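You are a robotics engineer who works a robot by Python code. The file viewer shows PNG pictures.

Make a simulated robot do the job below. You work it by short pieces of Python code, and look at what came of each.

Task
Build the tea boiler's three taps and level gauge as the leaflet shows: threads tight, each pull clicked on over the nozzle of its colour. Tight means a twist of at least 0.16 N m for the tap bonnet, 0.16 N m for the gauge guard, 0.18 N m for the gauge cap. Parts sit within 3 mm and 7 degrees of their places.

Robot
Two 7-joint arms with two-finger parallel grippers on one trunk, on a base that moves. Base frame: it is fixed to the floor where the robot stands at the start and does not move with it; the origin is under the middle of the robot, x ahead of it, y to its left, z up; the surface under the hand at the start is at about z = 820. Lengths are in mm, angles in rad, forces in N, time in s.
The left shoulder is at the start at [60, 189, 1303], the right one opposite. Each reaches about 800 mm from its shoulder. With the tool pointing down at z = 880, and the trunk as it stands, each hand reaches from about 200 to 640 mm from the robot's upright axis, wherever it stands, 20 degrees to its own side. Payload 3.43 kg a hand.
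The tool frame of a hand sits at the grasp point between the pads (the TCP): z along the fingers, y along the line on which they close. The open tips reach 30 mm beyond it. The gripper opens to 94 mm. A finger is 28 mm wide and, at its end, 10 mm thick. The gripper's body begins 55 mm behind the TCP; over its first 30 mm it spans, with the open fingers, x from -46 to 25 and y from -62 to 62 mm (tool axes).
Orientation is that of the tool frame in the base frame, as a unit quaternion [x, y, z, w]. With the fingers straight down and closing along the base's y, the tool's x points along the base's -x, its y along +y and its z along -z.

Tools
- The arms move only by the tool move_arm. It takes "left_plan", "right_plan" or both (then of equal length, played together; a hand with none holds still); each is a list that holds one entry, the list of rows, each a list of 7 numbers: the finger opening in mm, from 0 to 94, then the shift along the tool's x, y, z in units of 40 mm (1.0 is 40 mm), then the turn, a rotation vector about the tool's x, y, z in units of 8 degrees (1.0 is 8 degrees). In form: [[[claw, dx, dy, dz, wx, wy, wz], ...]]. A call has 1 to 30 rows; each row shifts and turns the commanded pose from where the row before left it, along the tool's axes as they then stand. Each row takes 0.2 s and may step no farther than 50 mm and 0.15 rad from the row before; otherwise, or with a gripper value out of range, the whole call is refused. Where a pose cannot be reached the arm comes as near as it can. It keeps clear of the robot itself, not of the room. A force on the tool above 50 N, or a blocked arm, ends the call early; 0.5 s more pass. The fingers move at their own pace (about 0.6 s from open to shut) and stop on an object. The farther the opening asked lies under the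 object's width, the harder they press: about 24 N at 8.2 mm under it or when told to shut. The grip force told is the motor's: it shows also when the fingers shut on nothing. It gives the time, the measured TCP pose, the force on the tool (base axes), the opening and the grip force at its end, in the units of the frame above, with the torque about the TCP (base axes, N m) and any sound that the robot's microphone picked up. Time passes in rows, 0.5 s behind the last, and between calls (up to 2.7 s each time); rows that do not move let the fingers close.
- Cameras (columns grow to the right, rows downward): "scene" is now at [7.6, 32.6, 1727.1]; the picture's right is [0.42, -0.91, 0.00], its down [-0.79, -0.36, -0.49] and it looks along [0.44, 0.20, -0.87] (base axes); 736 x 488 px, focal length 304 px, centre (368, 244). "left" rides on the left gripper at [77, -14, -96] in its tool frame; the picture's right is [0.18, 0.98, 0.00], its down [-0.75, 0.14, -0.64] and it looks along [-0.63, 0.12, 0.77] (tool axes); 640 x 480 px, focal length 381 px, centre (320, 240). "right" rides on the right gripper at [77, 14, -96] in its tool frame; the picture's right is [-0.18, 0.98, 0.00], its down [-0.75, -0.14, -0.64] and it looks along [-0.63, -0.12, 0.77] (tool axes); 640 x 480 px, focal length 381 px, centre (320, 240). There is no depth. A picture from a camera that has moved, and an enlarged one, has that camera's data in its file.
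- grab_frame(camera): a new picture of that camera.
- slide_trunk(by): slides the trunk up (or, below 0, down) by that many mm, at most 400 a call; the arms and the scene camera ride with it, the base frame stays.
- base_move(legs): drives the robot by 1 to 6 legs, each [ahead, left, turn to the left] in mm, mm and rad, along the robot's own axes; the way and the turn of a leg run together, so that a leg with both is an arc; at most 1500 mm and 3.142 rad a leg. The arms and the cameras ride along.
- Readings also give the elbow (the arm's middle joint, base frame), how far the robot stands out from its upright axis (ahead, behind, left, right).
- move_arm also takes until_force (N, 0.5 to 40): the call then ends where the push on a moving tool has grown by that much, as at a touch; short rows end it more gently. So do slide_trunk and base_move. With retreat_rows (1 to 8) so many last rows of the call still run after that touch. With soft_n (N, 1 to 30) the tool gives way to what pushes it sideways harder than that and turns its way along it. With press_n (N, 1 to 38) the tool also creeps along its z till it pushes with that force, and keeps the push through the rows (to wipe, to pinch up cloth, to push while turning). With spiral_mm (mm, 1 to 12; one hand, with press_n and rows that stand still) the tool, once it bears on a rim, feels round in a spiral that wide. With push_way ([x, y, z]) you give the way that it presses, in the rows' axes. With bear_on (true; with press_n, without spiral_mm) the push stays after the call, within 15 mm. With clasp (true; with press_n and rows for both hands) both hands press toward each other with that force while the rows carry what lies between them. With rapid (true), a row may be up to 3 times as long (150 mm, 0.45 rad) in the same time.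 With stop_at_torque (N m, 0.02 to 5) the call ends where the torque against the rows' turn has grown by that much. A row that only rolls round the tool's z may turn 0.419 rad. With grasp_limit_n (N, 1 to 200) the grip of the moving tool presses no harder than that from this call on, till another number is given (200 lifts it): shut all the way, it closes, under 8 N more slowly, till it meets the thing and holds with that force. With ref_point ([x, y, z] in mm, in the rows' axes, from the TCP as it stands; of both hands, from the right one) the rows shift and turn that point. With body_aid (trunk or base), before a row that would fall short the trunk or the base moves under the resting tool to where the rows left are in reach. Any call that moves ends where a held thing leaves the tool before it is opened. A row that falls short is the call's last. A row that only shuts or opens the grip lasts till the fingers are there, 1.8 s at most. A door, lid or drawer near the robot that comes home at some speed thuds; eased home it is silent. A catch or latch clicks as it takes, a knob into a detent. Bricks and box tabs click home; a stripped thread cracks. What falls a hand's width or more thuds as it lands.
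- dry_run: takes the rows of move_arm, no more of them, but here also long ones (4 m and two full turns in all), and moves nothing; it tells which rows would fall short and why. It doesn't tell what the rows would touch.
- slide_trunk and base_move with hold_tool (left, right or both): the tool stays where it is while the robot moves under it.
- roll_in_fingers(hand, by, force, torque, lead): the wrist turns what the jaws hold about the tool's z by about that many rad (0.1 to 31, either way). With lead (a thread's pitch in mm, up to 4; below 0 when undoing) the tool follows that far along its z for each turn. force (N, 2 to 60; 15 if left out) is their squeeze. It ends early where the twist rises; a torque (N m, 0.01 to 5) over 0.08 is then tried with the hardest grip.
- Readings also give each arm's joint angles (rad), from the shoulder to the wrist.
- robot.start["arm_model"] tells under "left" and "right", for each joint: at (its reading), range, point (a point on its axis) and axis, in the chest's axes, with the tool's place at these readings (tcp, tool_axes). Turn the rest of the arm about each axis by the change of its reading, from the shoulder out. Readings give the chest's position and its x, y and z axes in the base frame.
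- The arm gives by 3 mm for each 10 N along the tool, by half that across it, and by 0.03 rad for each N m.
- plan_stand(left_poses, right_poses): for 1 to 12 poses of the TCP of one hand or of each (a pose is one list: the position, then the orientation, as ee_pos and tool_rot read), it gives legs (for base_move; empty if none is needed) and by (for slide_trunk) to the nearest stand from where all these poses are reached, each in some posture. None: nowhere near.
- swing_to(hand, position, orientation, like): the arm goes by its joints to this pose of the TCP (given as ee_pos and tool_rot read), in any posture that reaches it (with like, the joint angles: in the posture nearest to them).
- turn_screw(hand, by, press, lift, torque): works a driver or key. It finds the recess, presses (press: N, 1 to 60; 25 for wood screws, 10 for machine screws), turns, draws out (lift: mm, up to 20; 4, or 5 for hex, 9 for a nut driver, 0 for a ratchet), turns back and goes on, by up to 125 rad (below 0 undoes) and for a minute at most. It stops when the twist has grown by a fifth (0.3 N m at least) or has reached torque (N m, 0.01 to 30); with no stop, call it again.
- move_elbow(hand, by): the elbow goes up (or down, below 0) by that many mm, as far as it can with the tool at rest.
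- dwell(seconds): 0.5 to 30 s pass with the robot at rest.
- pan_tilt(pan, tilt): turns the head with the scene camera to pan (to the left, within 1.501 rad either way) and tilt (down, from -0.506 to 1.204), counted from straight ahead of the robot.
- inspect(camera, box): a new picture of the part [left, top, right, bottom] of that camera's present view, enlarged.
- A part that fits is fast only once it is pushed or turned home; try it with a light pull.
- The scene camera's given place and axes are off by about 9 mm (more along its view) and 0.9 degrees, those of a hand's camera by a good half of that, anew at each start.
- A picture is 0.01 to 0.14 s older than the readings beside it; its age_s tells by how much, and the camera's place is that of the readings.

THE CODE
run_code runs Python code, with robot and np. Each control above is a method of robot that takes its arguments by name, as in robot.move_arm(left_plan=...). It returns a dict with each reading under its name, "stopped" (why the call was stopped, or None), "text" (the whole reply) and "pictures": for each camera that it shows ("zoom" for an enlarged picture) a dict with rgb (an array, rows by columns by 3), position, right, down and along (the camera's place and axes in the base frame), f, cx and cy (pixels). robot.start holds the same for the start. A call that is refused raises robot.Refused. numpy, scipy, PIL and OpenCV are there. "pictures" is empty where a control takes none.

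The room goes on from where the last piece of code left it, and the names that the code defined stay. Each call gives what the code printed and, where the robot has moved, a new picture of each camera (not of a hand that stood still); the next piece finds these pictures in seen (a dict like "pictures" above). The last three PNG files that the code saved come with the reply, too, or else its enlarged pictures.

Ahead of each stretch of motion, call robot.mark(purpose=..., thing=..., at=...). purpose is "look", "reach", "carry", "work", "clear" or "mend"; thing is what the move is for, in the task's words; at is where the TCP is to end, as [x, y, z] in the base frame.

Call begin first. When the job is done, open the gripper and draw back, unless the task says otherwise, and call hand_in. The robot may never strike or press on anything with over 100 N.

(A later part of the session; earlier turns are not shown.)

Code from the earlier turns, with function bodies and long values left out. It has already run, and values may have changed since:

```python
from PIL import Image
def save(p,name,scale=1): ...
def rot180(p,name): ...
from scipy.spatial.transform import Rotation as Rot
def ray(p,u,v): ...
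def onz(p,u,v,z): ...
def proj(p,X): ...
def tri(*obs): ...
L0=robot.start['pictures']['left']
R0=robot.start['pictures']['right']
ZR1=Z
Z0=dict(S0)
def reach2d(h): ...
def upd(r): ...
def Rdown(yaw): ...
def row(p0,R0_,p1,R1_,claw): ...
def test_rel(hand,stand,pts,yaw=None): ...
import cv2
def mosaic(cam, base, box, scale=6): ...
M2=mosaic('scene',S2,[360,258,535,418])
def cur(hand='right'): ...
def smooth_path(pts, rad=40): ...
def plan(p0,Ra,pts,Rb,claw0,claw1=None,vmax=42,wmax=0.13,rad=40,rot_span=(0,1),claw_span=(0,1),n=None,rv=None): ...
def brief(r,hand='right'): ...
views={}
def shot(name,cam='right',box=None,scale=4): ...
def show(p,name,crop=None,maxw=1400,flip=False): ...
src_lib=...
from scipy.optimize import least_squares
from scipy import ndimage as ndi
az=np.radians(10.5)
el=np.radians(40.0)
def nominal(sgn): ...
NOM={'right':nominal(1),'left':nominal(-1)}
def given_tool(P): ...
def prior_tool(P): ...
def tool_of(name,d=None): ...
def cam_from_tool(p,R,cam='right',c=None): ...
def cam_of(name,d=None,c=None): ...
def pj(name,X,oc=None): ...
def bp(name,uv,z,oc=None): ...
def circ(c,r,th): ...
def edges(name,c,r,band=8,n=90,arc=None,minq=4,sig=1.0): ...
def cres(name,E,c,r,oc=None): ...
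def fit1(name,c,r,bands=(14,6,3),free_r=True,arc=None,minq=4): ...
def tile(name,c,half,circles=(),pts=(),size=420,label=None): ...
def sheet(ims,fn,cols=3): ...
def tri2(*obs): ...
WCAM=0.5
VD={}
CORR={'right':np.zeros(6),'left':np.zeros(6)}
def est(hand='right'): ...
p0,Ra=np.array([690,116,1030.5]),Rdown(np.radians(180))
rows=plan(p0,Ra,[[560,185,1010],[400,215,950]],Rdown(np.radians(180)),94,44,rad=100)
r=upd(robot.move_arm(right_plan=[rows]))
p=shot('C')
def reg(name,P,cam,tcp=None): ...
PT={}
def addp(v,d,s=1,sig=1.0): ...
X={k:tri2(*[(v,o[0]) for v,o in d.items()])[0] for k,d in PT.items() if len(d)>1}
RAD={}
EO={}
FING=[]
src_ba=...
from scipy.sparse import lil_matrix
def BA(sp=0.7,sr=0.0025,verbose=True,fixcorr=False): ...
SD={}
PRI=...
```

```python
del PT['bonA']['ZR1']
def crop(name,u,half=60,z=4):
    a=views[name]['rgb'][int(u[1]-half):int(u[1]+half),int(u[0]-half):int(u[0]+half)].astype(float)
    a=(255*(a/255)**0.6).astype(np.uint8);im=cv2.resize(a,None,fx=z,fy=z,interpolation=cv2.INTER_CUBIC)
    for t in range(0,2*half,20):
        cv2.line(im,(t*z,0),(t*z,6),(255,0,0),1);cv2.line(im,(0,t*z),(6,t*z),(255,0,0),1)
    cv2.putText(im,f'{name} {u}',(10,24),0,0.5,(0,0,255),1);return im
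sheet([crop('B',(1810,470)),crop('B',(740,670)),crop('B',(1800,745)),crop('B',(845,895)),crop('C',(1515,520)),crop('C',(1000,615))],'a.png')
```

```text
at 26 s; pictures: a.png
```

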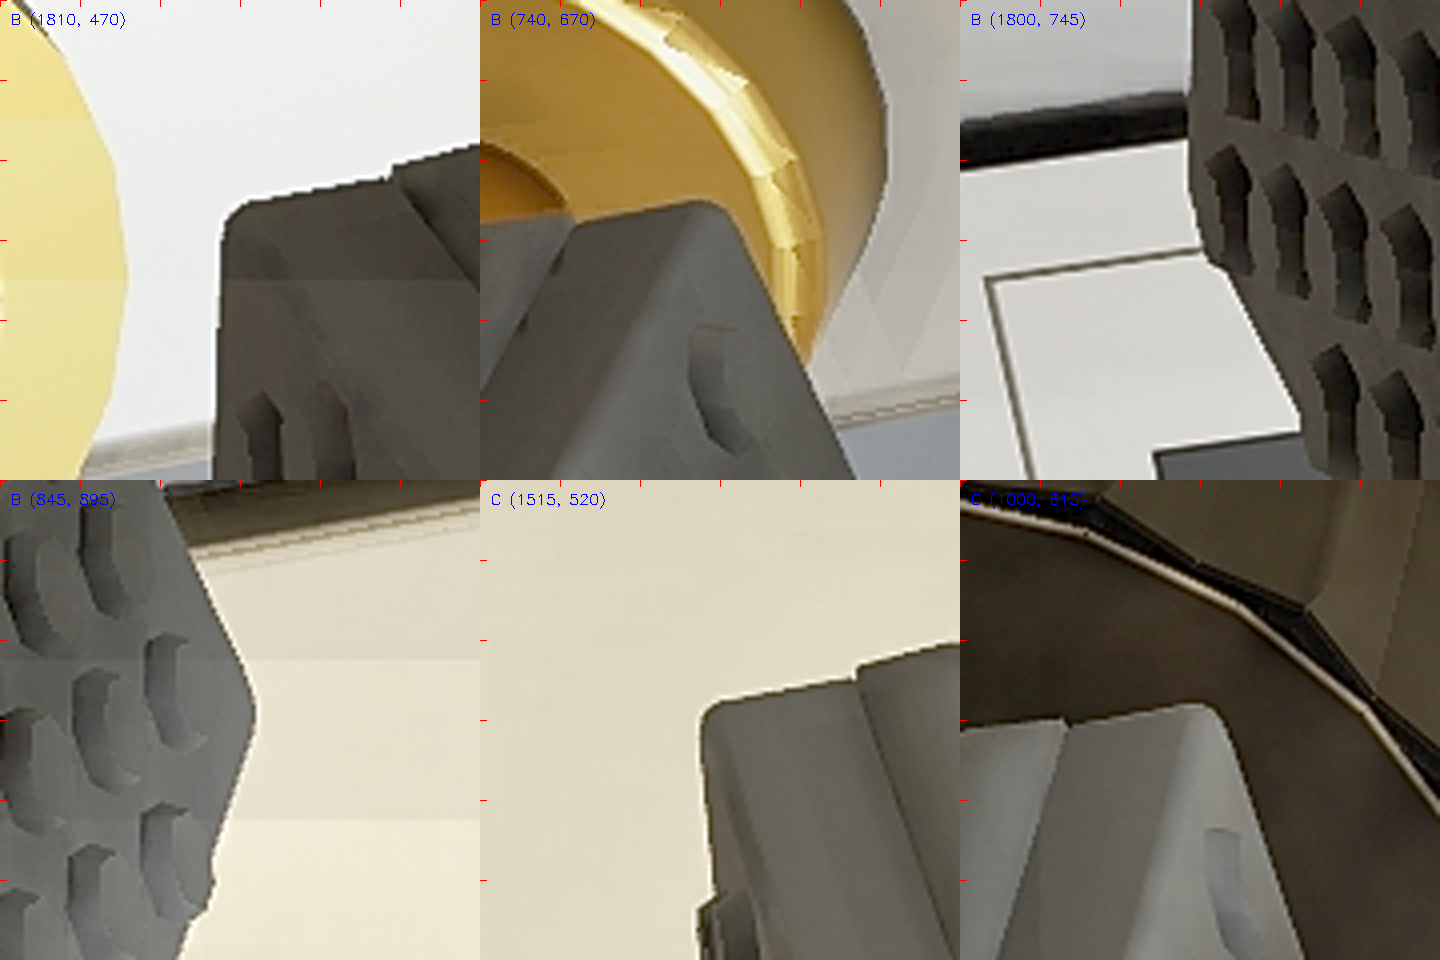

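```python
FO=[((1,1),93.9,(1805.2,461.2)),((1,-1),93.9,(737.7,658.5)),((-1,1),93.9,(1796.5,731)),((-1,-1),93.9,(850,892.4)),((1,1),44.3,(1509.3,515.7)),((1,-1),44.3,(1004.3,609.5))]
def tool_px(Xt,c=None,P=None):
    P=P or views['B'];o,C=cam_from_tool(np.zeros(3),Rot.identity(),'right',c);q=(np.asarray(Xt,float)-o)@C
    return np.stack([P['cx']+P['f']*q[...,0]/q[...,2],P['cy']+P['f']*q[...,1]/q[...,2]],-1)-0.5
def fres(c,xf,dl,zf=30): return np.concatenate([tool_px([sx*xf,sy*(w/2+dl),zf],c)-uv for (sx,sy),w,uv in FO])
s=least_squares(lambda x:np.r_[fres(x[:6],x[6],x[7]),(x[3:6]-CORR['right'][3:])/0.003],np.r_[CORR['right'],14,0]);print(s.x[:3],s.x[3:6]*1000,s.x[6:],s.fun)
XF,DL=s.x[6:]
BA()
def addc(v,k,rk,r=None,bands=(10,5,3),arc=None,minq=4):
    if rk not in RAD: RAD[rk]=r
    c,rr,E,rms=fit1(v,X[k],RAD[rk],bands,arc=arc,minq=minq)
    ok=rms<1 and len(E)>=20
    if ok: EO[(v,k,rk)]=E
    print(v,k,rk,np.round(c[:2]-X[k][:2],2),'r %.2f n %d rms %.3f'%(rr,len(E),rms),'' if ok else 'DROPPED')
    return tile(v,X[k],RAD[rk]*1.6,[(c,rr)],E,size=300,label=v+' '+k+' '+rk)
ims=[]
for v,k in [('A','sblk'),('A','sred'),('B','sblu'),('B','sblk'),('B','sred')]:
    ims.append(addc(v,k,'sock_o',17.0));ims.append(addc(v,k,'sock_i',11.6))
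for v,k in [('C','cup3'),('C','cup2'),('B','cup1'),('M2','cup1'),('M2','cup2'),('M2','cup3'),('ZR1','cup1')]: ims.append(addc(v,k,'cup_o',10.5,bands=(6,4,3)))
for v,k in [('R0','cup3'),('L0','cup2'),('L0','cup3')]: ims.append(addc(v,k,'cup_o',10.5,bands=(2,2)))
sheet(ims,'a.png',5)
```

```text
[-5.78 -2.72  2.8 ] [-15.36  -5.3    6.48] [13.46  0.21] [ 0.37 -1.02  1.45  0.65  0.25  1.45 -0.95 -1.23 -0.62 -0.13 -0.58  0.29 -1.34 -0.27  0.47]
chi2 50.7 n 388 corr [-4.22 -2.3   1.85] [-11.18  -5.41   4.12] sd [1.02 1.01 2.5 ] [2.47 3.28 2.14]
A sblk sock_o [-0.41 -0.17] r 16.93 n 86 rms 0.066 
A sblk sock_i [-0.39 -0.14] r 12.44 n 88 rms 0.054 
A sred sock_o [-1.12  0.01] r 16.94 n 80 rms 0.058 
A sred sock_i [-1.13  0.01] r 12.44 n 87 rms 0.050 
B sblu sock_o [-0.41  0.51] r 16.95 n 82 rms 0.044 
B sblu sock_i [-0.42  0.54] r 12.45 n 85 rms 0.031 
B sblk sock_o [-0.03  0.17] r 16.97 n 87 rms 0.049 
B sblk sock_i [-0.04  0.16] r 12.42 n 88 rms 0.034 
B sred sock_o [-0.58  0.25] r 16.94 n 88 rms 0.044 
B sred sock_i [-0.58  0.23] r 12.44 n 90 rms 0.033 
C cup3 cup_o [-0.2   0.09] r 10.94 n 88 rms 0.029 
C cup2 cup_o [0.07 0.67] r 10.97 n 78 rms 0.039 
B cup1 cup_o [-1.35  2.58] r 10.99 n 84 rms 0.047 
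M2 cup1 cup_o [0.15 0.14] r 10.98 n 86 rms 0.058 
M2 cup2 cup_o [-0.4   0.42] r 10.98 n 86 rms 0.090 
M2 cup3 cup_o [-0.55 -0.18] r 10.96 n 85 rms 0.108 
ZR1 cup1 cup_o [-0.49  0.36] r 10.96 n 82 rms 0.091 
R0 cup3 cup_o [0.49 0.01] r 10.94 n 88 rms 0.151 
L0 cup2 cup_o [1.67 0.05] r 11.04 n 85 rms 0.226 
L0 cup3 cup_o [ 1.59 -1.06] r 11.02 n 86 rms 0.234
at 26 s; pictures: a.png
```

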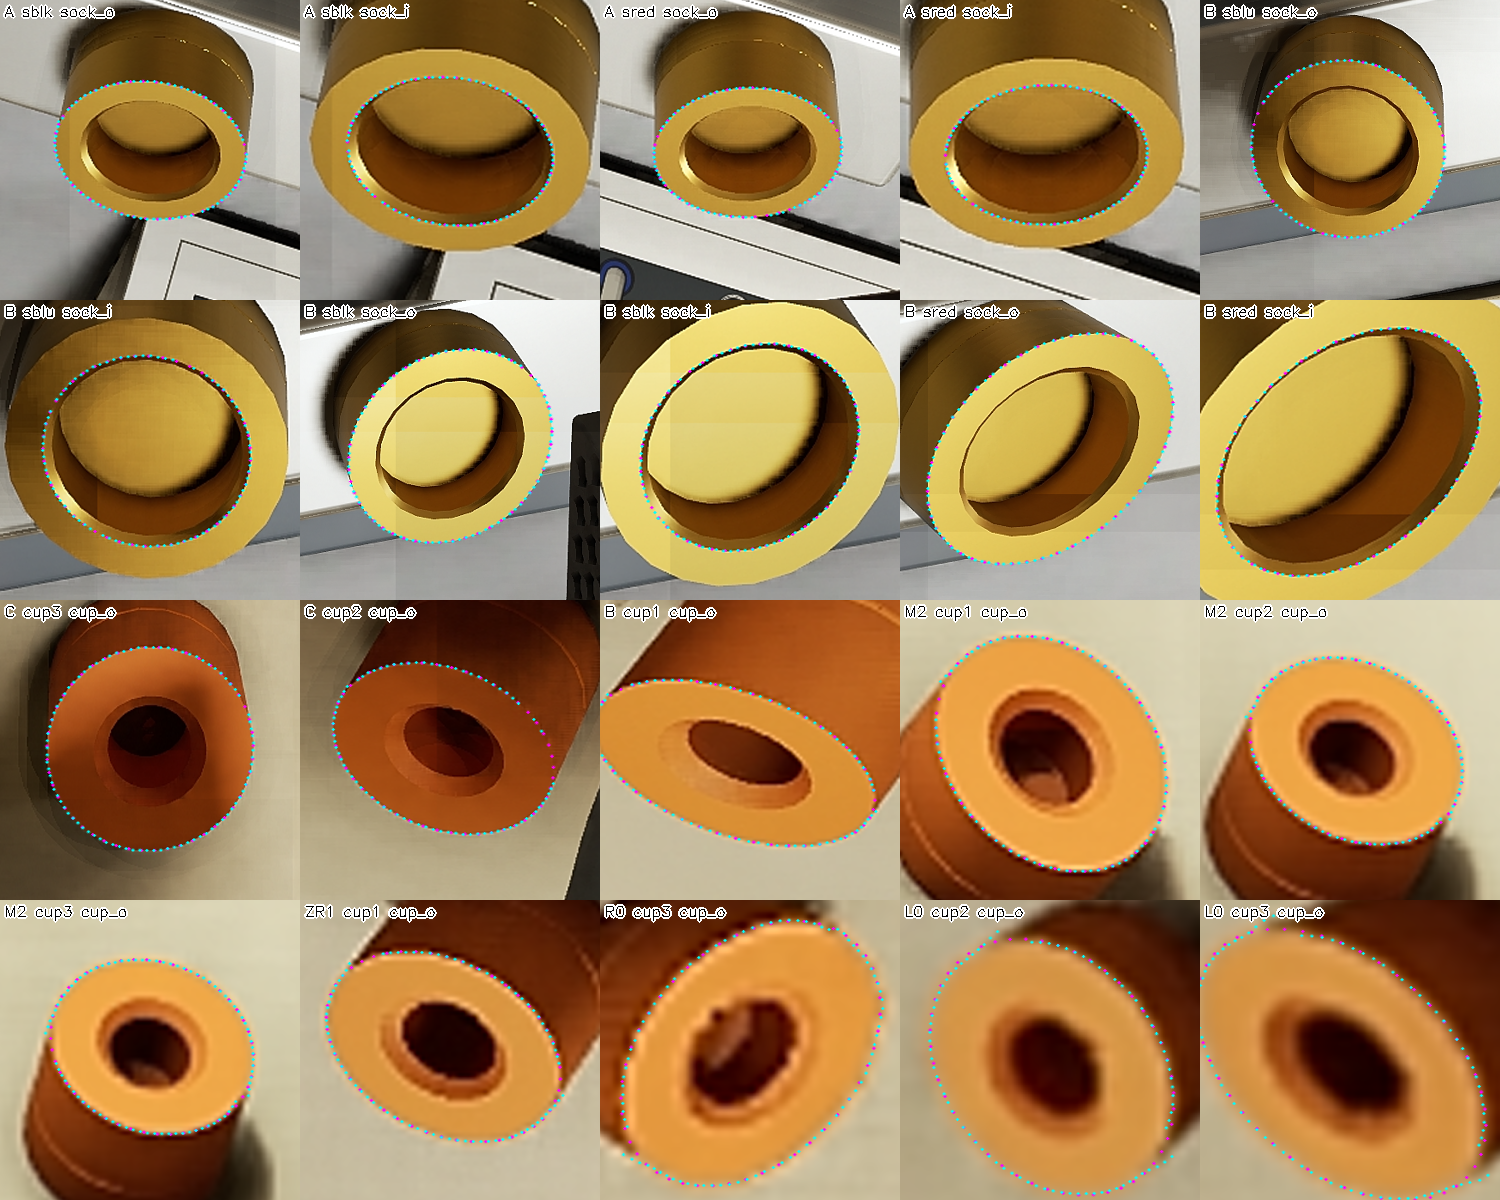

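```python
FING=[lambda c:fres(c,XF,DL)/1.2]
BA()
for k in X: print(k,X[k],SD[k])
print(RAD)
for v in VD: print(v,VD[v][:3],VD[v][3:]*1000)
print(tool_of('C')[0],tool_of('C')[1].apply([0,0,1])*1000, fres(CORR['right'],XF,DL))
def side(name,c,z0,z1,half,rings=(),size=(360,520),label=None):
    # view of the vertical plane through the axis at c, facing the camera: x = radius, y = height
    o,_=cam_of(name);d=np.array(c[:2])-o[:2];d/=np.linalg.norm(d);t=np.array([d[1],-d[0],0])
    s=min(size[0]/(2*half),size[1]/(z1-z0));a=(np.arange(size[0])-size[0]/2)/s;z=z1-np.arange(size[1])/s
    G=np.array([c[0],c[1],0])+a[None,:,None]*t+z[:,None,None]*np.array([0,0,1.]);U=pj(name,G).astype(np.float32)
    im=cv2.remap(views[name]['rgb'],U[...,0],U[...,1],cv2.INTER_CUBIC);im=(255*(im/255.)**0.8).astype(np.uint8)
    for zz in range(int(np.ceil(z0/5)*5),int(z1)+1,5):
        y=int(round((z1-zz)*s));cv2.line(im,(0,y),(10,y),(255,0,0),1);cv2.line(im,(size[0]//2-3,y),(size[0]//2+3,y),(255,0,255),1)
        if zz%10==0: cv2.putText(im,str(zz),(12,y+4),0,0.4,(255,0,0),1)
    for aa in range(-int(half//5)*5,int(half)+1,5):
        x=int(round(size[0]/2+aa*s));cv2.line(im,(x,size[1]-(14 if aa%10==0 else 7)),(x,size[1]),(255,0,0),1)
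    for zz,r in rings:
        U=pj(name,circ([c[0],c[1],zz],r,np.linspace(0,6.283,60)))
        P=views[name];oo,C=cam_of(name);D=circ([c[0],c[1],zz],r,np.linspace(0,6.283,60))-oo;n=np.r_[d,0];Q=oo+D*(((np.r_[c[:2],0]-oo)@n)/(D@n))[:,None]
        for q in Q: cv2.circle(im,(int(round(16*(size[0]/2+((q[:2]-c[:2])@t[:2])*s))),int(round(16*(z1-q[2])*s))),14,(0,255,255),-1,cv2.LINE_AA,4)
    cv2.putText(im,label or name,(60,16),0,0.5,(0,0,255),1);return im
sheet([side('C',X['cup2'],810,865,20),side('A',X['spig'],880,940,22),side('A',X['sred'],875,935,24),side('C',X['tube'],810,935,25),side('A',X['bonB'],805,890,28),side('B',X['stem1'],810,895,20),side('M2',X['guard'],800,970,30),side('M2',X['red'],810,890,22)],'a.png',4)
```

```text
chi2 119.4 n 2079 corr [-6.1  -2.36  2.61] [-12.83  -2.53   6.85] sd [0.24 0.22 0.19] [1.35 1.82 1.05]
cap [338.32 171.58 851.73] [1.15 0.93 1.71]
spr3 [392.54 156.87 844.24] [0.69 0.59 0.85]
cup3 [398.49 212.08 849.49] [0.57 0.48 0.69]
bonC [376.86 270.86 879.65] [0.88 0.76 0.86]
cup2 [353.7  328.28 849.49] [0.65 0.55 0.69]
tube [350.91 365.97 927.06] [0.78 0.71 0.74]
guard [350.45 431.02 945.25] [0.94 0.81 1.22]
spr1 [389.26 367.42 844.23] [0.74 0.73 0.85]
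stem3 [446.26 136.75 890.74] [1.   0.88 0.82]
stem2 [445.75 196.15 890.74] [0.58 0.52 0.81]
stem1 [445.94 256.07 890.74] [0.58 0.55 0.81]
spr2 [498.99 161.16 844.22] [0.86 0.67 0.85]
green [553.97 143.04 833.52] [0.75 0.61 1.09]
bonB [522.6  276.72 879.67] [0.78 0.65 0.85]
bonA [506.28 354.9  879.66] [0.94 0.84 0.86]
blu [446.72 317.48 875.59] [0.61 0.65 0.83]
red [445.46 376.24 875.58] [0.97 0.84 0.84]
blk [445.   435.53 875.59] [0.85 0.79 0.84]
yel [445.51 495.87 840.77] [0.95 0.84 1.21]
cup1 [517.29 474.28 849.49] [0.61 0.69 0.69]
peg1 [524.8  316.48 829.7 ] [0.94 0.73 1.28]
peg3 [524.87 436.66 830.34] [0.87 0.87 1.19]
peg4 [524.47 496.15 829.35] [0.84 0.85 1.07]
m1 [291.94  96.57 826.  ] [1.03 0.83 0.97]
m2 [570.64  98.75 825.99] [0.8  0.65 0.98]
m3 [568.69 535.18 826.04] [0.85 0.88 0.98]
m4 [290.87 535.29 825.99] [1.17 1.05 0.99]
spig [660.55 218.52 928.73] [1.15 0.77 1.26]
sblu [660.11 139.29 913.29] [0.78 0.44 1.08]
sblk [660.15  64.42 913.3 ] [0.82 0.49 1.09]
sred [660.19 -10.44 913.33] [0.87 0.73 1.1 ]
b1 [720.18 270.74 832.99] [0.84 1.3  2.29]
b2 [677.86 256.63 892.85] [1.09 1.25 1.95]
{'sock_o': np.float64(16.879720939255815), 'sock_i': np.float64(12.389638309619919), 'cup_o': np.float64(10.914030942816744)}
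A [-0.18  0.25  0.34] [-0.29  1.18  0.63]
B [-0.36 -0.44 -0.32] [-0.26  1.02 -0.63]
C [1.28 0.19 0.2 ] [ 2.13 -0.88  1.37]
L0 [-0.06 -0.09 -0.05] [-0.15  0.38 -0.5 ]
M2 [-5.65  3.96  0.66] [ 8.43 18.2   0.12]
R0 [-0.66  0.06 -0.18] [-0.63  2.43  0.97]
Z0 [ 4.23 -6.61  2.16] [-12.   -14.09   4.23]
ZR1 [0.19 0.04 0.02] [ 0.05 -0.17  0.53]
[402.45 217.1  949.5 ] [   4.24    6.03 -999.97] [ 0.21 -0.57  1.87  0.14  0.43  2.31 -0.76 -1.5  -0.93  0.12 -0.61  0.07]
at 26 s; pictures: a.png
```

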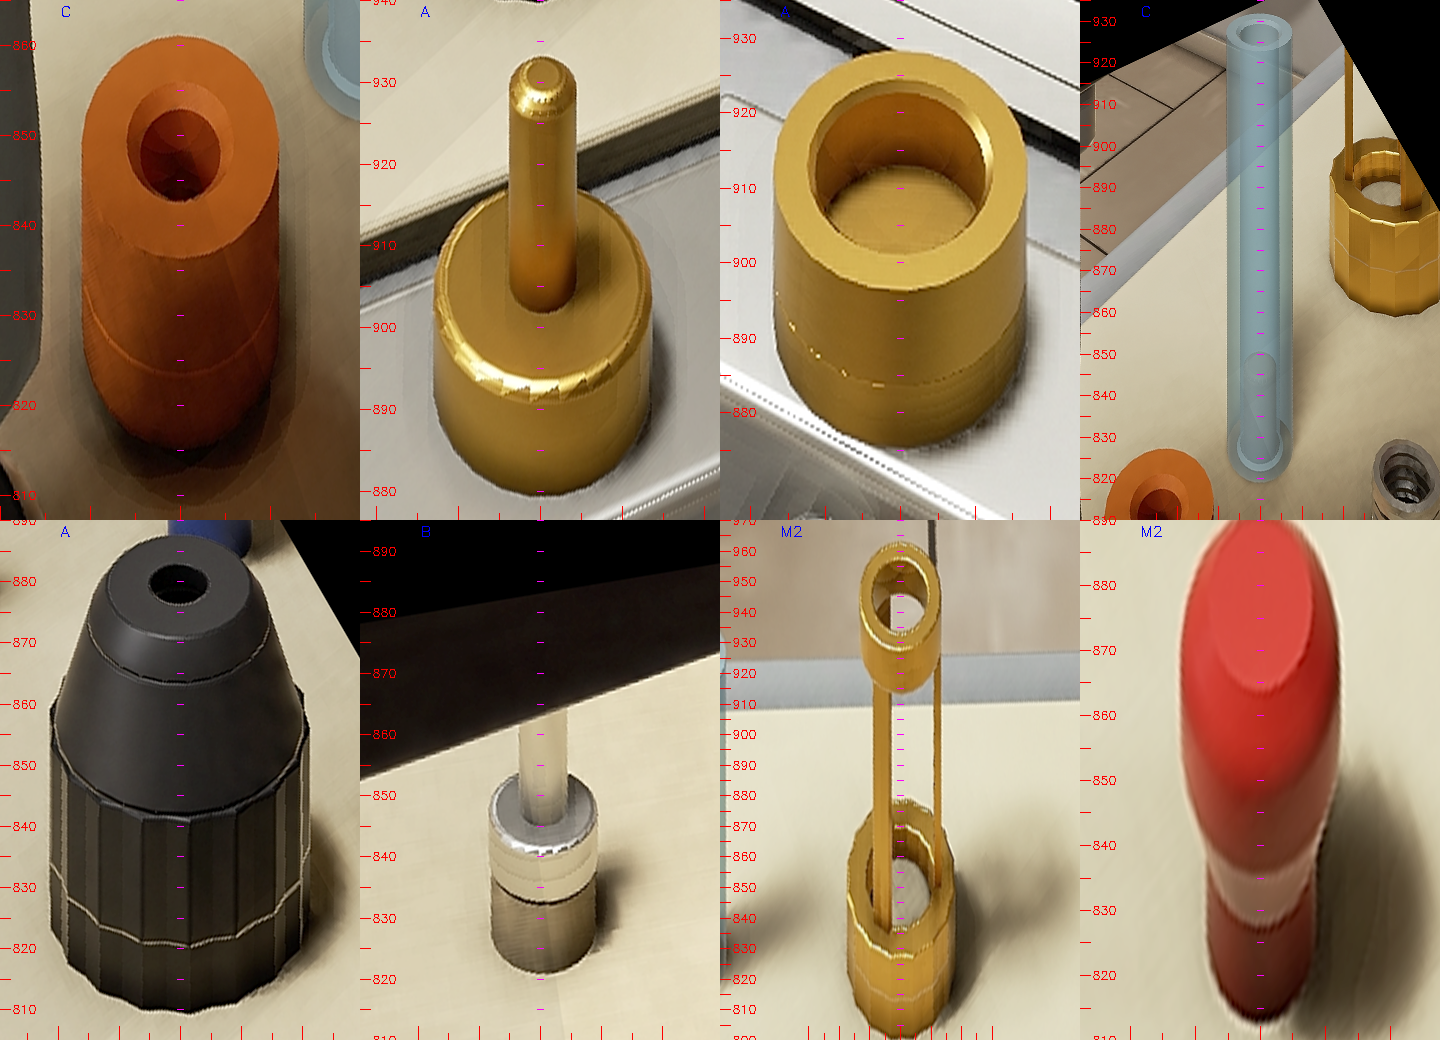

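```python
def zscan(name,c,r,z0,z1,arc=(-50,50),top=4):
    P=views[name];o,_=cam_of(name);a0=np.arctan2(o[1]-c[1],o[0]-c[0]);th=a0+np.radians(np.linspace(arc[0],arc[1],60))
    zs=np.arange(z0,z1,0.1);U=np.array([pj(name,circ([c[0],c[1],z],r,th)) for z in zs]).astype(np.float32)
    im=cv2.remap(P['rgb'],U[...,0],U[...,1],cv2.INTER_LINEAR).astype(float)
    g=np.linalg.norm(ndi.gaussian_filter1d(im,1.5,axis=0,order=1),axis=2).mean(1)
    pk=[i for i in range(1,len(g)-1) if g[i]>g[i-1] and g[i]>=g[i+1]];pk=sorted(sorted(pk,key=lambda i:-g[i])[:top])
    return [(round(float(zs[i]),1),round(float(g[i]),1)) for i in pk]
print('cup3',zscan('C',X['cup3'],10.93,820,853),'cup2',zscan('C',X['cup2'],10.93,820,853),'cup1',zscan('B',X['cup1'],10.93,820,853))
print('sock out',zscan('A',X['sred'],16.9,885,916),'in',zscan('A',X['sred'],11.4,895,916,arc=(140,220)),zscan('B',X['sblk'],11.4,895,916,arc=(140,220)))
print('bon',zscan('A',X['bonB'],22,818,865,top=6))
print('stem',zscan('B',X['stem1'],8.9,818,860,top=6))
print('spig',zscan('A',X['spig'],12.9,885,915,top=6))
print('green',zscan('B',X['green'],9.9,820,840))
```

```text
cup3 [(829.7, 13.7), (837.1, 7.3), (837.8, 7.9), (849.6, 18.6)] cup2 [(829.7, 2.3), (837.0, 3.4), (837.6, 4.2), (849.5, 10.6)] cup1 [(828.1, 30.9), (837.6, 14.1), (849.5, 22.7), (852.7, 12.1)]
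sock out [(891.3, 14.6), (892.1, 13.2), (893.5, 26.4), (913.4, 30.4)] in [(900.8, 6.8), (902.3, 6.7), (912.4, 10.6), (914.3, 21.1)] [(900.5, 8.3), (902.4, 11.5), (912.3, 5.8), (915.1, 39.7)]
bon [(818.4, 4.2), (828.9, 31.0), (839.3, 18.2), (858.5, 6.5), (859.2, 11.8), (859.9, 9.3)]
stem [(828.5, 32.1), (840.0, 31.0), (847.5, 15.6), (848.1, 20.4), (848.9, 21.1), (859.2, 5.4)]
spig [(886.6, 9.4), (887.3, 11.9), (887.9, 9.1), (893.5, 28.0), (906.0, 19.9), (907.2, 22.8)]
green [(824.5, 1.9), (825.0, 1.8), (826.9, 29.5), (834.7, 18.1)]
at 26 s; pictures: none, as the robot has not moved
```

```python
def go(rows,hand='right',**kw):
    r=upd(robot.move_arm(**{hand+'_plan':[rows]},**kw));brief(r,hand);return r
def hold(claw,n=1): return [[float(claw),0,0,0,0,0,0] for _ in range(n)]
YAW=np.radians
p0,Ra=tool_of('C');Ra=Rot.from_rotvec(-0.4*VD['C'][3:])*Ra
T=np.array([X['cup3'][0],X['cup3'][1],X['cup3'][2]-7+30])
rows=plan(p0,Ra,[[T[0],T[1],T[2]+35],T],Rdown(YAW(180)),44,36,vmax=24,claw_span=(0,0.5),rot_span=(0,0.6))+hold(36)+hold(16,2)
robot.mark(purpose='reach',thing='orange seat cup',at=T.tolist())
print(T,len(rows));r=go(rows)
p=shot('D');print(prior_tool(p)[0]);show(p,'a.png',maxw=1280)
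```

```text
[398.49 212.08 872.49] 9
t 27.8 pos [398.3, 212.1, 871.6] yaw 180.0 tilt [-0.002, -0.002] F [0.0, 0.0, 0.3] M [-0.02, 0.02, 0.03] w 20.0 gf 10.8 q [1.265, 1.344, 0.176, 1.208, 0.007, 0.41, 0.302] stopped None
    ["right joints allow a turn about the tool's z of: [2.618, -3.316]"]
[397.78 212.58 871.65]
at 28 s; pictures: scene, right, a.png
```

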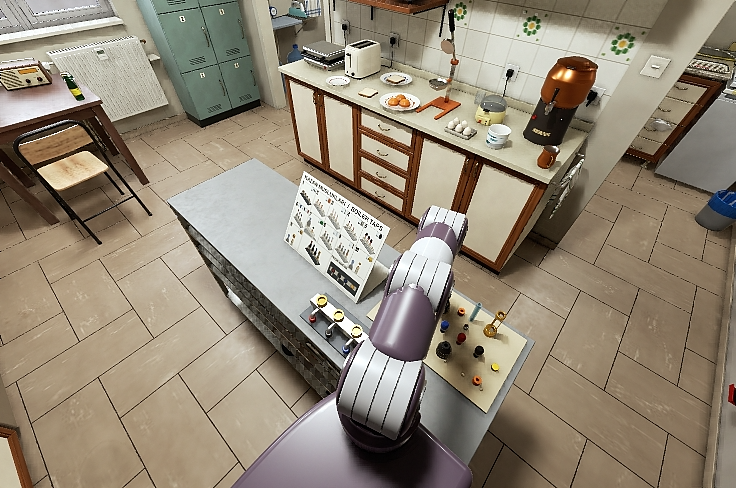

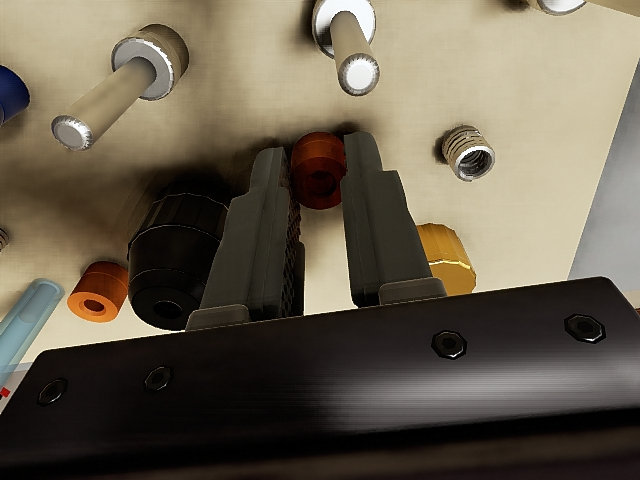

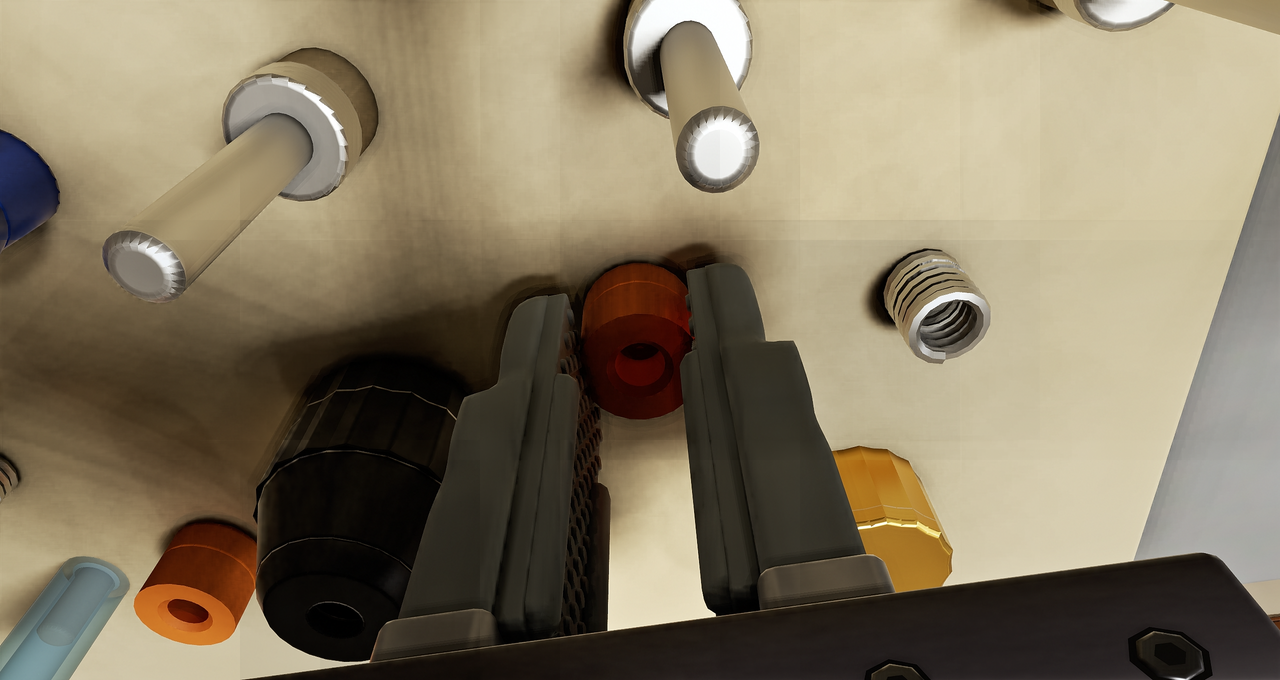

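```python
for k in ('m1','m2','m3','m4'):
    for v in PT[k]: PT[k][v]=(PT[k][v][0],PT[k][v][1]*3)
def addq(v,k,rk,r=None,bands=(14,6,3),arc=None,minq=2,nmin=25):
    if rk not in RAD: RAD[rk]=r
    c,rr,E,rms=fit1(v,X[k],RAD[rk],bands,arc=arc,minq=minq)
    ok=rms<1 and len(E)>=nmin
    if ok: EO[(v,k,rk)]=E
    print(f'{v} {k} {rk} d={np.round(c[:2]-X[k][:2],2)} r={rr:.2f} n={len(E)}','' if ok else 'DROPPED')
    return tile(v,X[k],RAD[rk]*1.7,[(c,rr)],E,size=280,label=v+' '+k+' '+rk)
def held(name,zt,r,xy=(0,0),bands=(14,6,3),arc=None,minq=1):
    p,R=tool_of(name);c,rr,E,rms=fit1(name,p+R.apply([xy[0],xy[1],zt]),r,bands,arc=arc,minq=minq)
    o,_=cam_of(name);c2=o+(c-o)*r/rr
    a,b=R.inv().apply(c-p),R.inv().apply(c2-p)
    print('held',a,'r %.2f n %d'%(rr,len(E)),'by size',b)
    return a,b,tile(name,c,r*1.8,[(c,rr)],E,size=280,label=name+' held')
for i in '123': X['col'+i]=np.r_[X['stem'+i][:2],848.8];PRI.append(('xy','col'+i,'stem'+i,0.5))
PRI+=[('z','col1','col2',.1),('z','col1','col3',.1)]
X['green'][2]=836.;X['green'][:2]=bp('B',PT['green']['B'][0],836)[:2]
ims=[addq('D','cup2','cup_o')]
for v in ('B','M2'): ims.append(addq(v,'green','green_o',9.9,bands=(8,4,3)))
ims.append(addq('R0','green','green_o',9.9,bands=(3,2)))
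for v,k in [('D','spr3'),('C','spr3'),('B','spr2')]: ims.append(addq(v,k,'spr_o',7.4,bands=(8,4,3)))
for v,k in [('D','bonC'),('A','bonB'),('M2','bonA'),('M2','bonB'),('M2','bonC')]: ims.append(addq(v,k,'bon_i',5.0,bands=(8,4,3),minq=1))
addp('D',dict(stem1=(140,266),stem2=(720,151)),2,4)
BA()
a,b,im=held('D',22.2,10.93);ims.append(im)
sheet(ims,'a.png',5);print(tool_of('D')[0],VD['D'][3:]*1000,RAD)
for k in ('cup3','sred','green','m1','bonC'): print(k,X[k])
```

```text
D cup2 cup_o d=[ 0.69 -0.91] r=10.79 n=85 
B green green_o d=[-1.56  0.64] r=10.39 n=86 
M2 green green_o d=[-1.16  0.4 ] r=10.42 n=82 
R0 green green_o d=[-2.41 -0.13] r=10.24 n=79 
D spr3 spr_o d=[-0.38  0.4 ] r=7.15 n=65 
C spr3 spr_o d=[ 0.05 -0.01] r=7.18 n=65 
B spr2 spr_o d=[-1.53  0.41] r=6.95 n=64 
D bonC bon_i d=[ 0.82 -0.48] r=4.77 n=62 
A bonB bon_i d=[-0.12 -0.27] r=4.61 n=90 
M2 bonA bon_i d=[0.01 0.18] r=4.79 n=90 
M2 bonB bon_i d=[ 0.06 -0.41] r=4.80 n=90 
M2 bonC bon_i d=[ 0.41 -0.1 ] r=4.71 n=90 
chi2 190.3 n 3036 corr [-6.07 -2.28  2.65] [-12.21  -2.83   6.84] sd [0.21 0.21 0.18] [1.27 1.6  1.01]
held [ 0.39 -0.08 22.2 ] r 10.83 n 60 by size [-0.24 -0.19 23.23]
[397.88 212.6  872.21] [1.99 0.13 0.72] {'sock_o': np.float64(16.88571871730594), 'sock_i': np.float64(12.393900136800244), 'cup_o': np.float64(10.89178287307608), 'green_o': np.float64(10.421502107979984), 'spr_o': np.float64(7.100472994476733), 'bon_i': np.float64(4.771171083611459)}
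cup3 [398.18 212.37 849.58]
sred [660.42 -10.68 913.43]
green [553.8  143.19 835.21]
m1 [291.78  97.2  826.02]
bonC [377.04 270.9  879.69]
at 28 s; pictures: a.png
```

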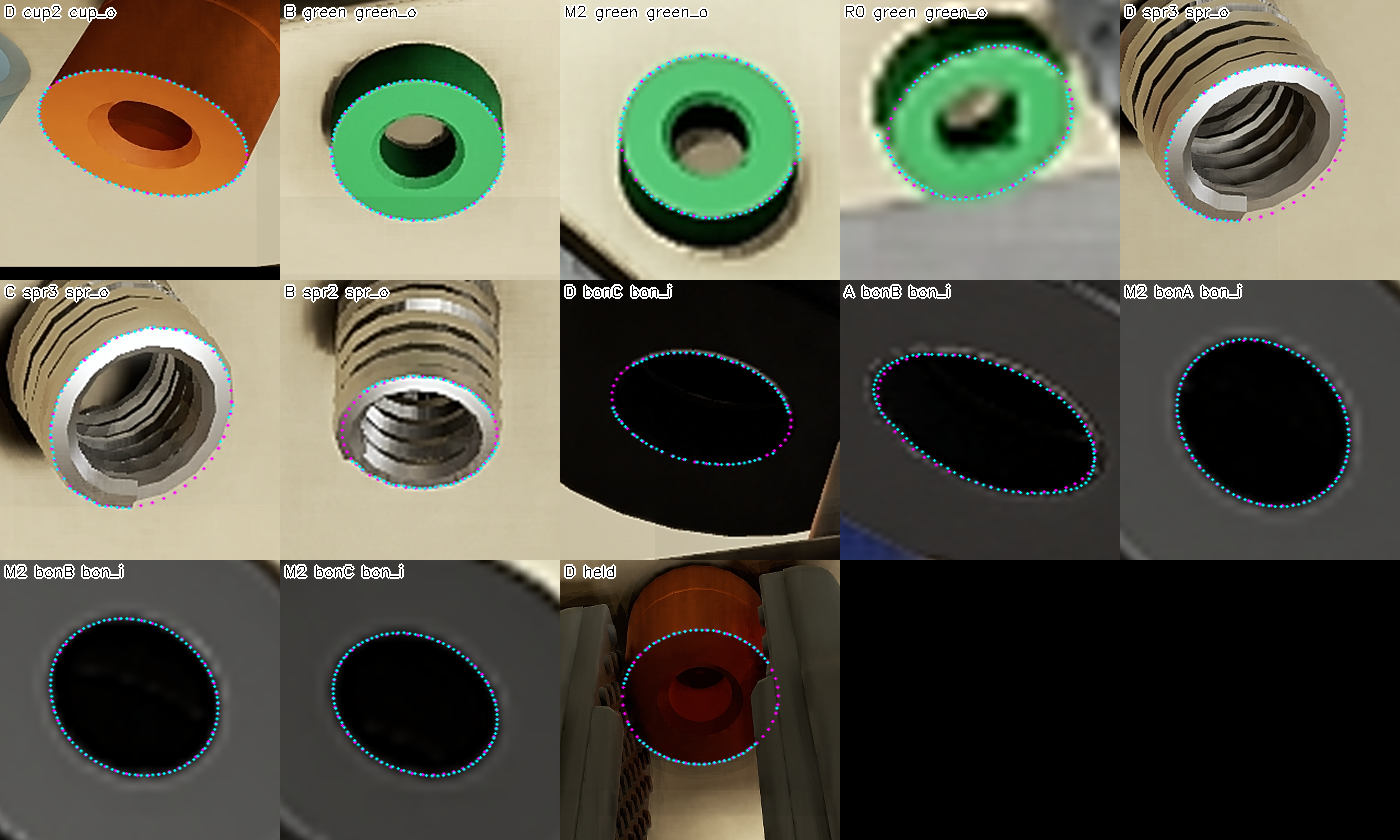

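```python
p0,Ra=tool_of('D');Ra=Rot.from_rotvec(-0.4*VD['D'][3:])*Ra
T=np.r_[X['sred'][:2],974]
rows=plan(p0,Ra,[[p0[0],p0[1],975],[600,150,990],[T[0],T[1],990],T],Rdown(YAW(180)),16,rad=60)
robot.mark(purpose='carry',thing='orange seat cup',at=[T[0],T[1],944])
print(len(rows));r=go(rows)
p=shot('E');print(prior_tool(p)[0]);show(p,'a.png',maxw=1280)
ims=[addq('E','sred','sock_o',bands=(24,8,3)),addq('E','sblk','sock_o',bands=(24,8,3)),addq('E','sblk','sock_i',bands=(24,8,3))]
BA();a,b,im=held('E',22.7,10.89);ims.append(im);sheet(ims,'b.png',4);print(tool_of('E')[0],VD['E'][3:]*1000,X['sred'])
```

```text
14
t 31.1 pos [659.7, -10.7, 976.1] yaw 180.0 tilt [-0.004, -0.002] F [0.2, -0.3, 0.5] M [0.04, 0.01, 0.0] w 19.9 gf 10.7 q [0.449, 0.89, 0.312, 1.627, -0.002, 0.307, 1.127] stopped None
    ["right joints allow a turn about the tool's z of: [1.745, -4.014]"]
[659.88 -10.61 975.56]
E sred sock_o d=[-0.4   0.21] r=16.87 n=44 
E sblk sock_o d=[-0.37  0.23] r=16.87 n=88 
E sblk sock_i d=[ 0.08 -0.32] r=11.34 n=89 
chi2 1630.8 n 3263 corr [-6.02 -2.2   2.69] [-11.73  -3.28   7.06] sd [0.2  0.2  0.18] [1.21 1.53 0.99]
held [ 0.07 -0.11 22.7 ] r 10.91 n 50 by size [ 0.22 -0.09 22.45]
[660.74 -10.92 976.  ] [ 5.31  6.25 -2.11] [660.47 -10.35 913.7 ]
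at 31 s; pictures: scene, right, a.png, b.png
```

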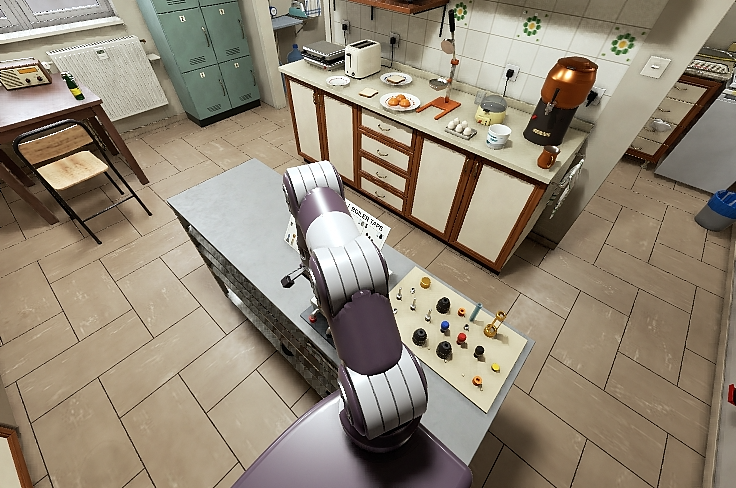

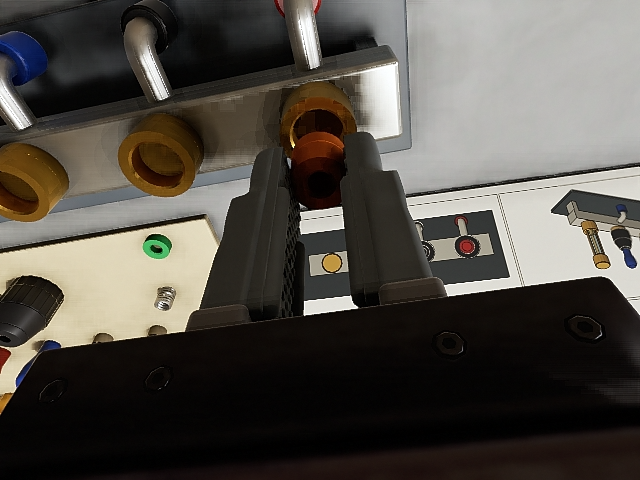

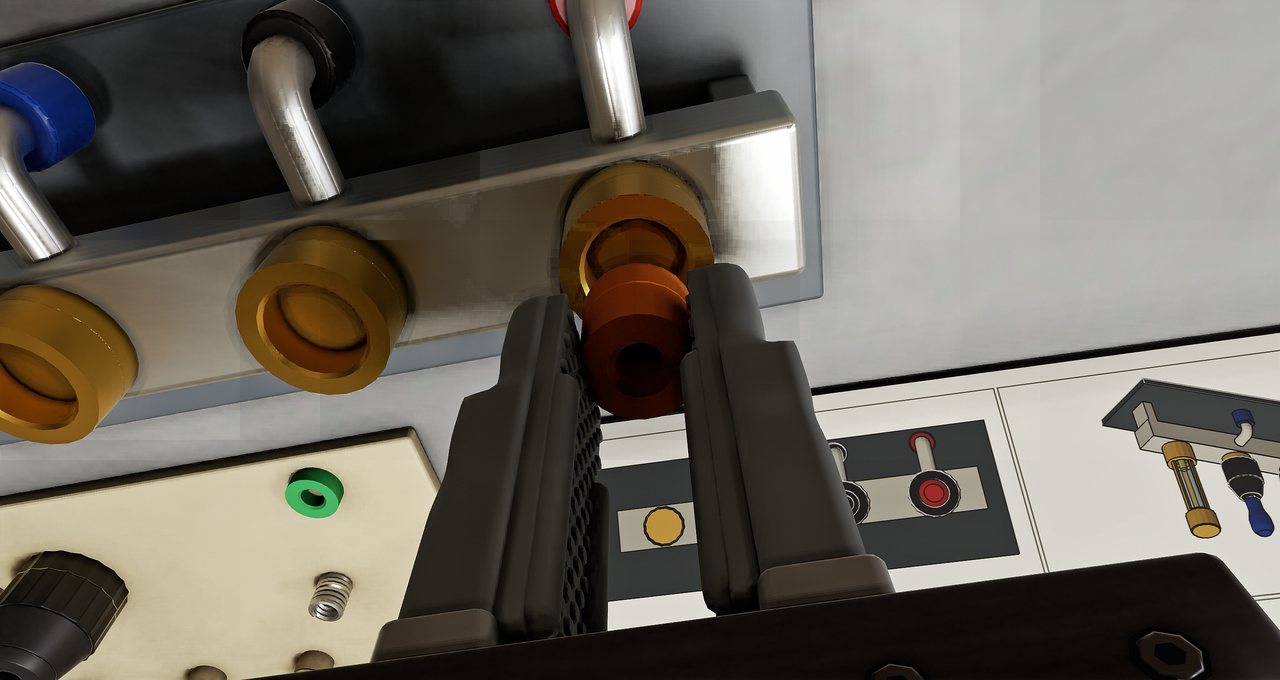

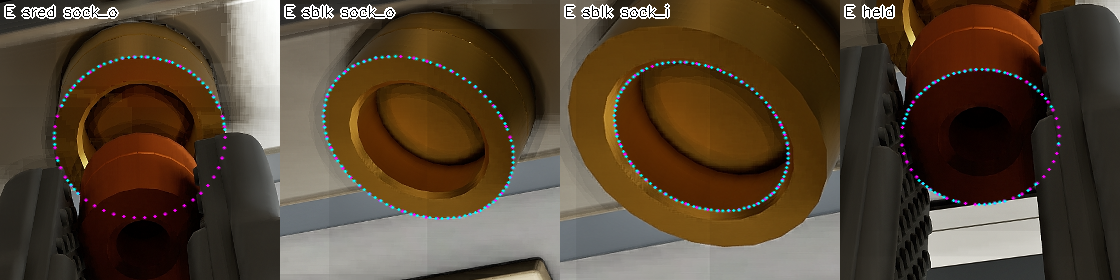

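```python
del EO[('E','sblk','sock_i')]
def addq(v,k,rk,r=None,bands=(20,8,3),arc=None,minq=2,nmin=25,tol=0.35):
    new=rk not in RAD
    if new: RAD[rk]=r
    c,rr,E,rms=fit1(v,X[k],RAD[rk],bands,arc=arc,minq=minq)
    ok=rms<1 and len(E)>=nmin and(new or abs(rr-RAD[rk])<tol)
    if ok: EO[(v,k,rk)]=E
    print(f'{v} {k} {rk} d={np.round(c[:2]-X[k][:2],2)} r={rr:.2f} n={len(E)}','' if ok else 'DROPPED')
    return tile(v,X[k],RAD[rk]*1.7,[(c,rr)],E,size=280,label=v+' '+k+' '+rk)
addq('E','green','green_o');BA()
def pose(name,k=0.4):
    p,R=tool_of(name);return p,Rot.from_rotvec(-k*VD.get(name,np.zeros(6))[3:])*R
p0,Ra=pose('E');print(p0,Ra.apply([0,0,1])*1000,X['sred'],VD['E'][3:]*1000)
T=np.r_[X['sred'][:2],X['sred'][2]+8+22.7-2]
rows=plan(p0,Ra,[[T[0],T[1],T[2]+18],T],Rdown(YAW(180)),16,vmax=6,rad=5,rot_span=(0,0.4))
robot.mark(purpose='carry',thing='orange seat cup',at=T.tolist())
print(T,len(rows));r=go(rows,until_force=4)
p=shot('F');print(prior_tool(p)[0]);show(p,'a.png',maxw=1280)
```

```text
E green green_o d=[-1.58  2.62] r=10.57 n=86 
chi2 199.0 n 3260 corr [-6.04 -2.29  2.66] [-12.29  -3.05   6.83] sd [0.2  0.2  0.17] [1.19 1.5  0.98]
[660.13 -10.84 975.53] [  -2.52   -3.24 -999.99] [660.15 -10.71 913.25] [-0.25  0.54  0.33]
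[660.15 -10.71 941.95] 8
t 33.3 pos [661.3, -11.4, 946.0] yaw -179.8 tilt [0.004, 0.004] F [0.1, -1.8, -0.8] M [-0.05, 0.01, 0.01] w 19.9 gf 10.2 q [0.452, 0.972, 0.323, 1.566, 0.01, 0.284, 1.114] stopped stopped in row 8 (right hand): the force on the tool changed by as much as was asked; the commanded pose now lies on the row's line, as far along as the tool got
    ["right joints allow a turn about the tool's z of: [1.745, -4.014]", "stopped in row 8 (right hand): the force on the tool changed by as much as was asked; the commanded pose now lies on the row's line, as far along as the tool got"]
[660.89 -10.78 945.84]
at 33 s; pictures: scene, right, a.png
```

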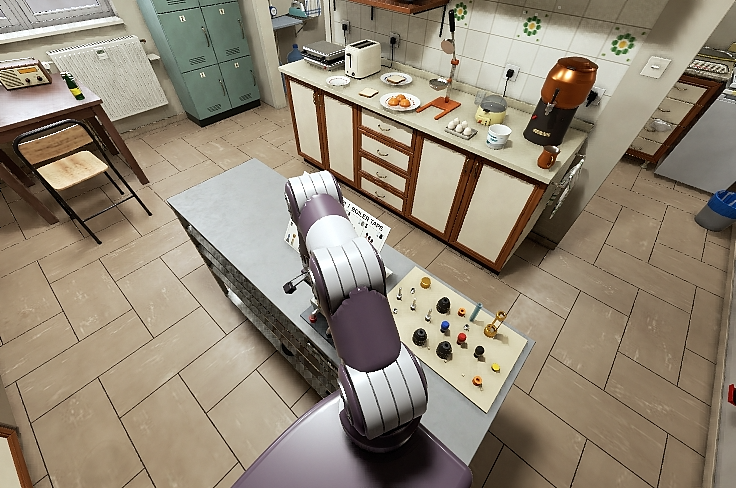

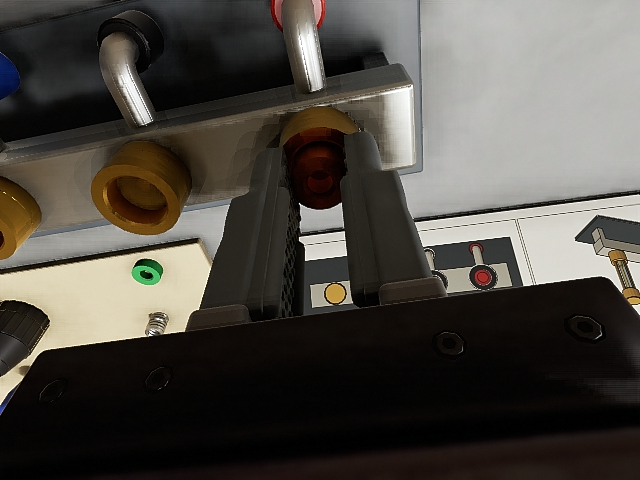

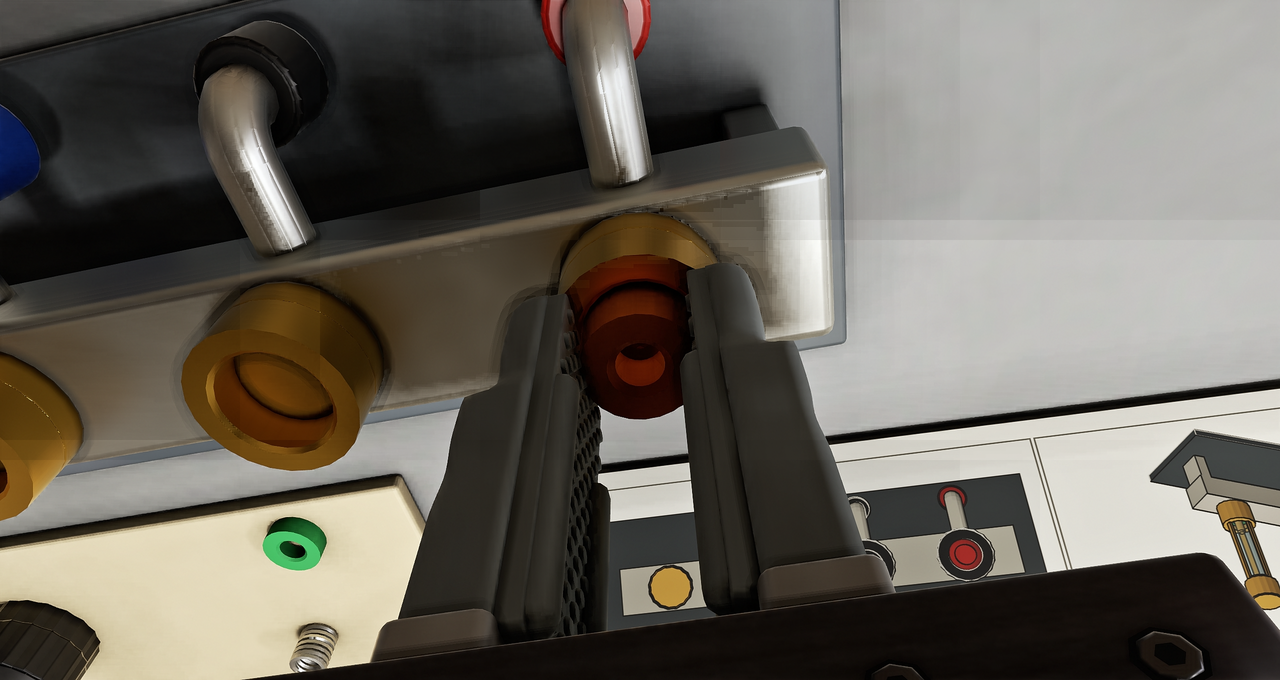

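```python
ims=[addq('F','sblk','sock_o'),addq('F','green','green_o'),addq('F','sred','sock_o',arc=(-50,50))]
BA();a,b,im=held('F',22.7,10.89);ims.append(im);sheet(ims,'b.png',4);p,R=tool_of('F');print(p,R.apply([0,0,1])*1000,X['sred'],'cup top',p+R.apply(a))
```

```text
F sblk sock_o d=[ 1.19 -0.62] r=16.81 n=87 
F green green_o d=[ 1.84 -0.85] r=10.37 n=84 
F sred sock_o d=[ 1.17 -0.34] r=16.74 n=74 
chi2 209.4 n 3511 corr [-6.01 -2.3   2.68] [-12.27  -3.28   6.68] sd [0.19 0.19 0.17] [1.14 1.41 0.96]
held [ 0.07 -0.1  22.7 ] r 10.86 n 56 by size [-0.16 -0.14 23.07]
[660.27 -10.58 946.2 ] [   4.15    3.36 -999.99] [660.29 -10.78 913.14] cup top [660.43 -10.4  923.5 ]
at 33 s; pictures: b.png
```

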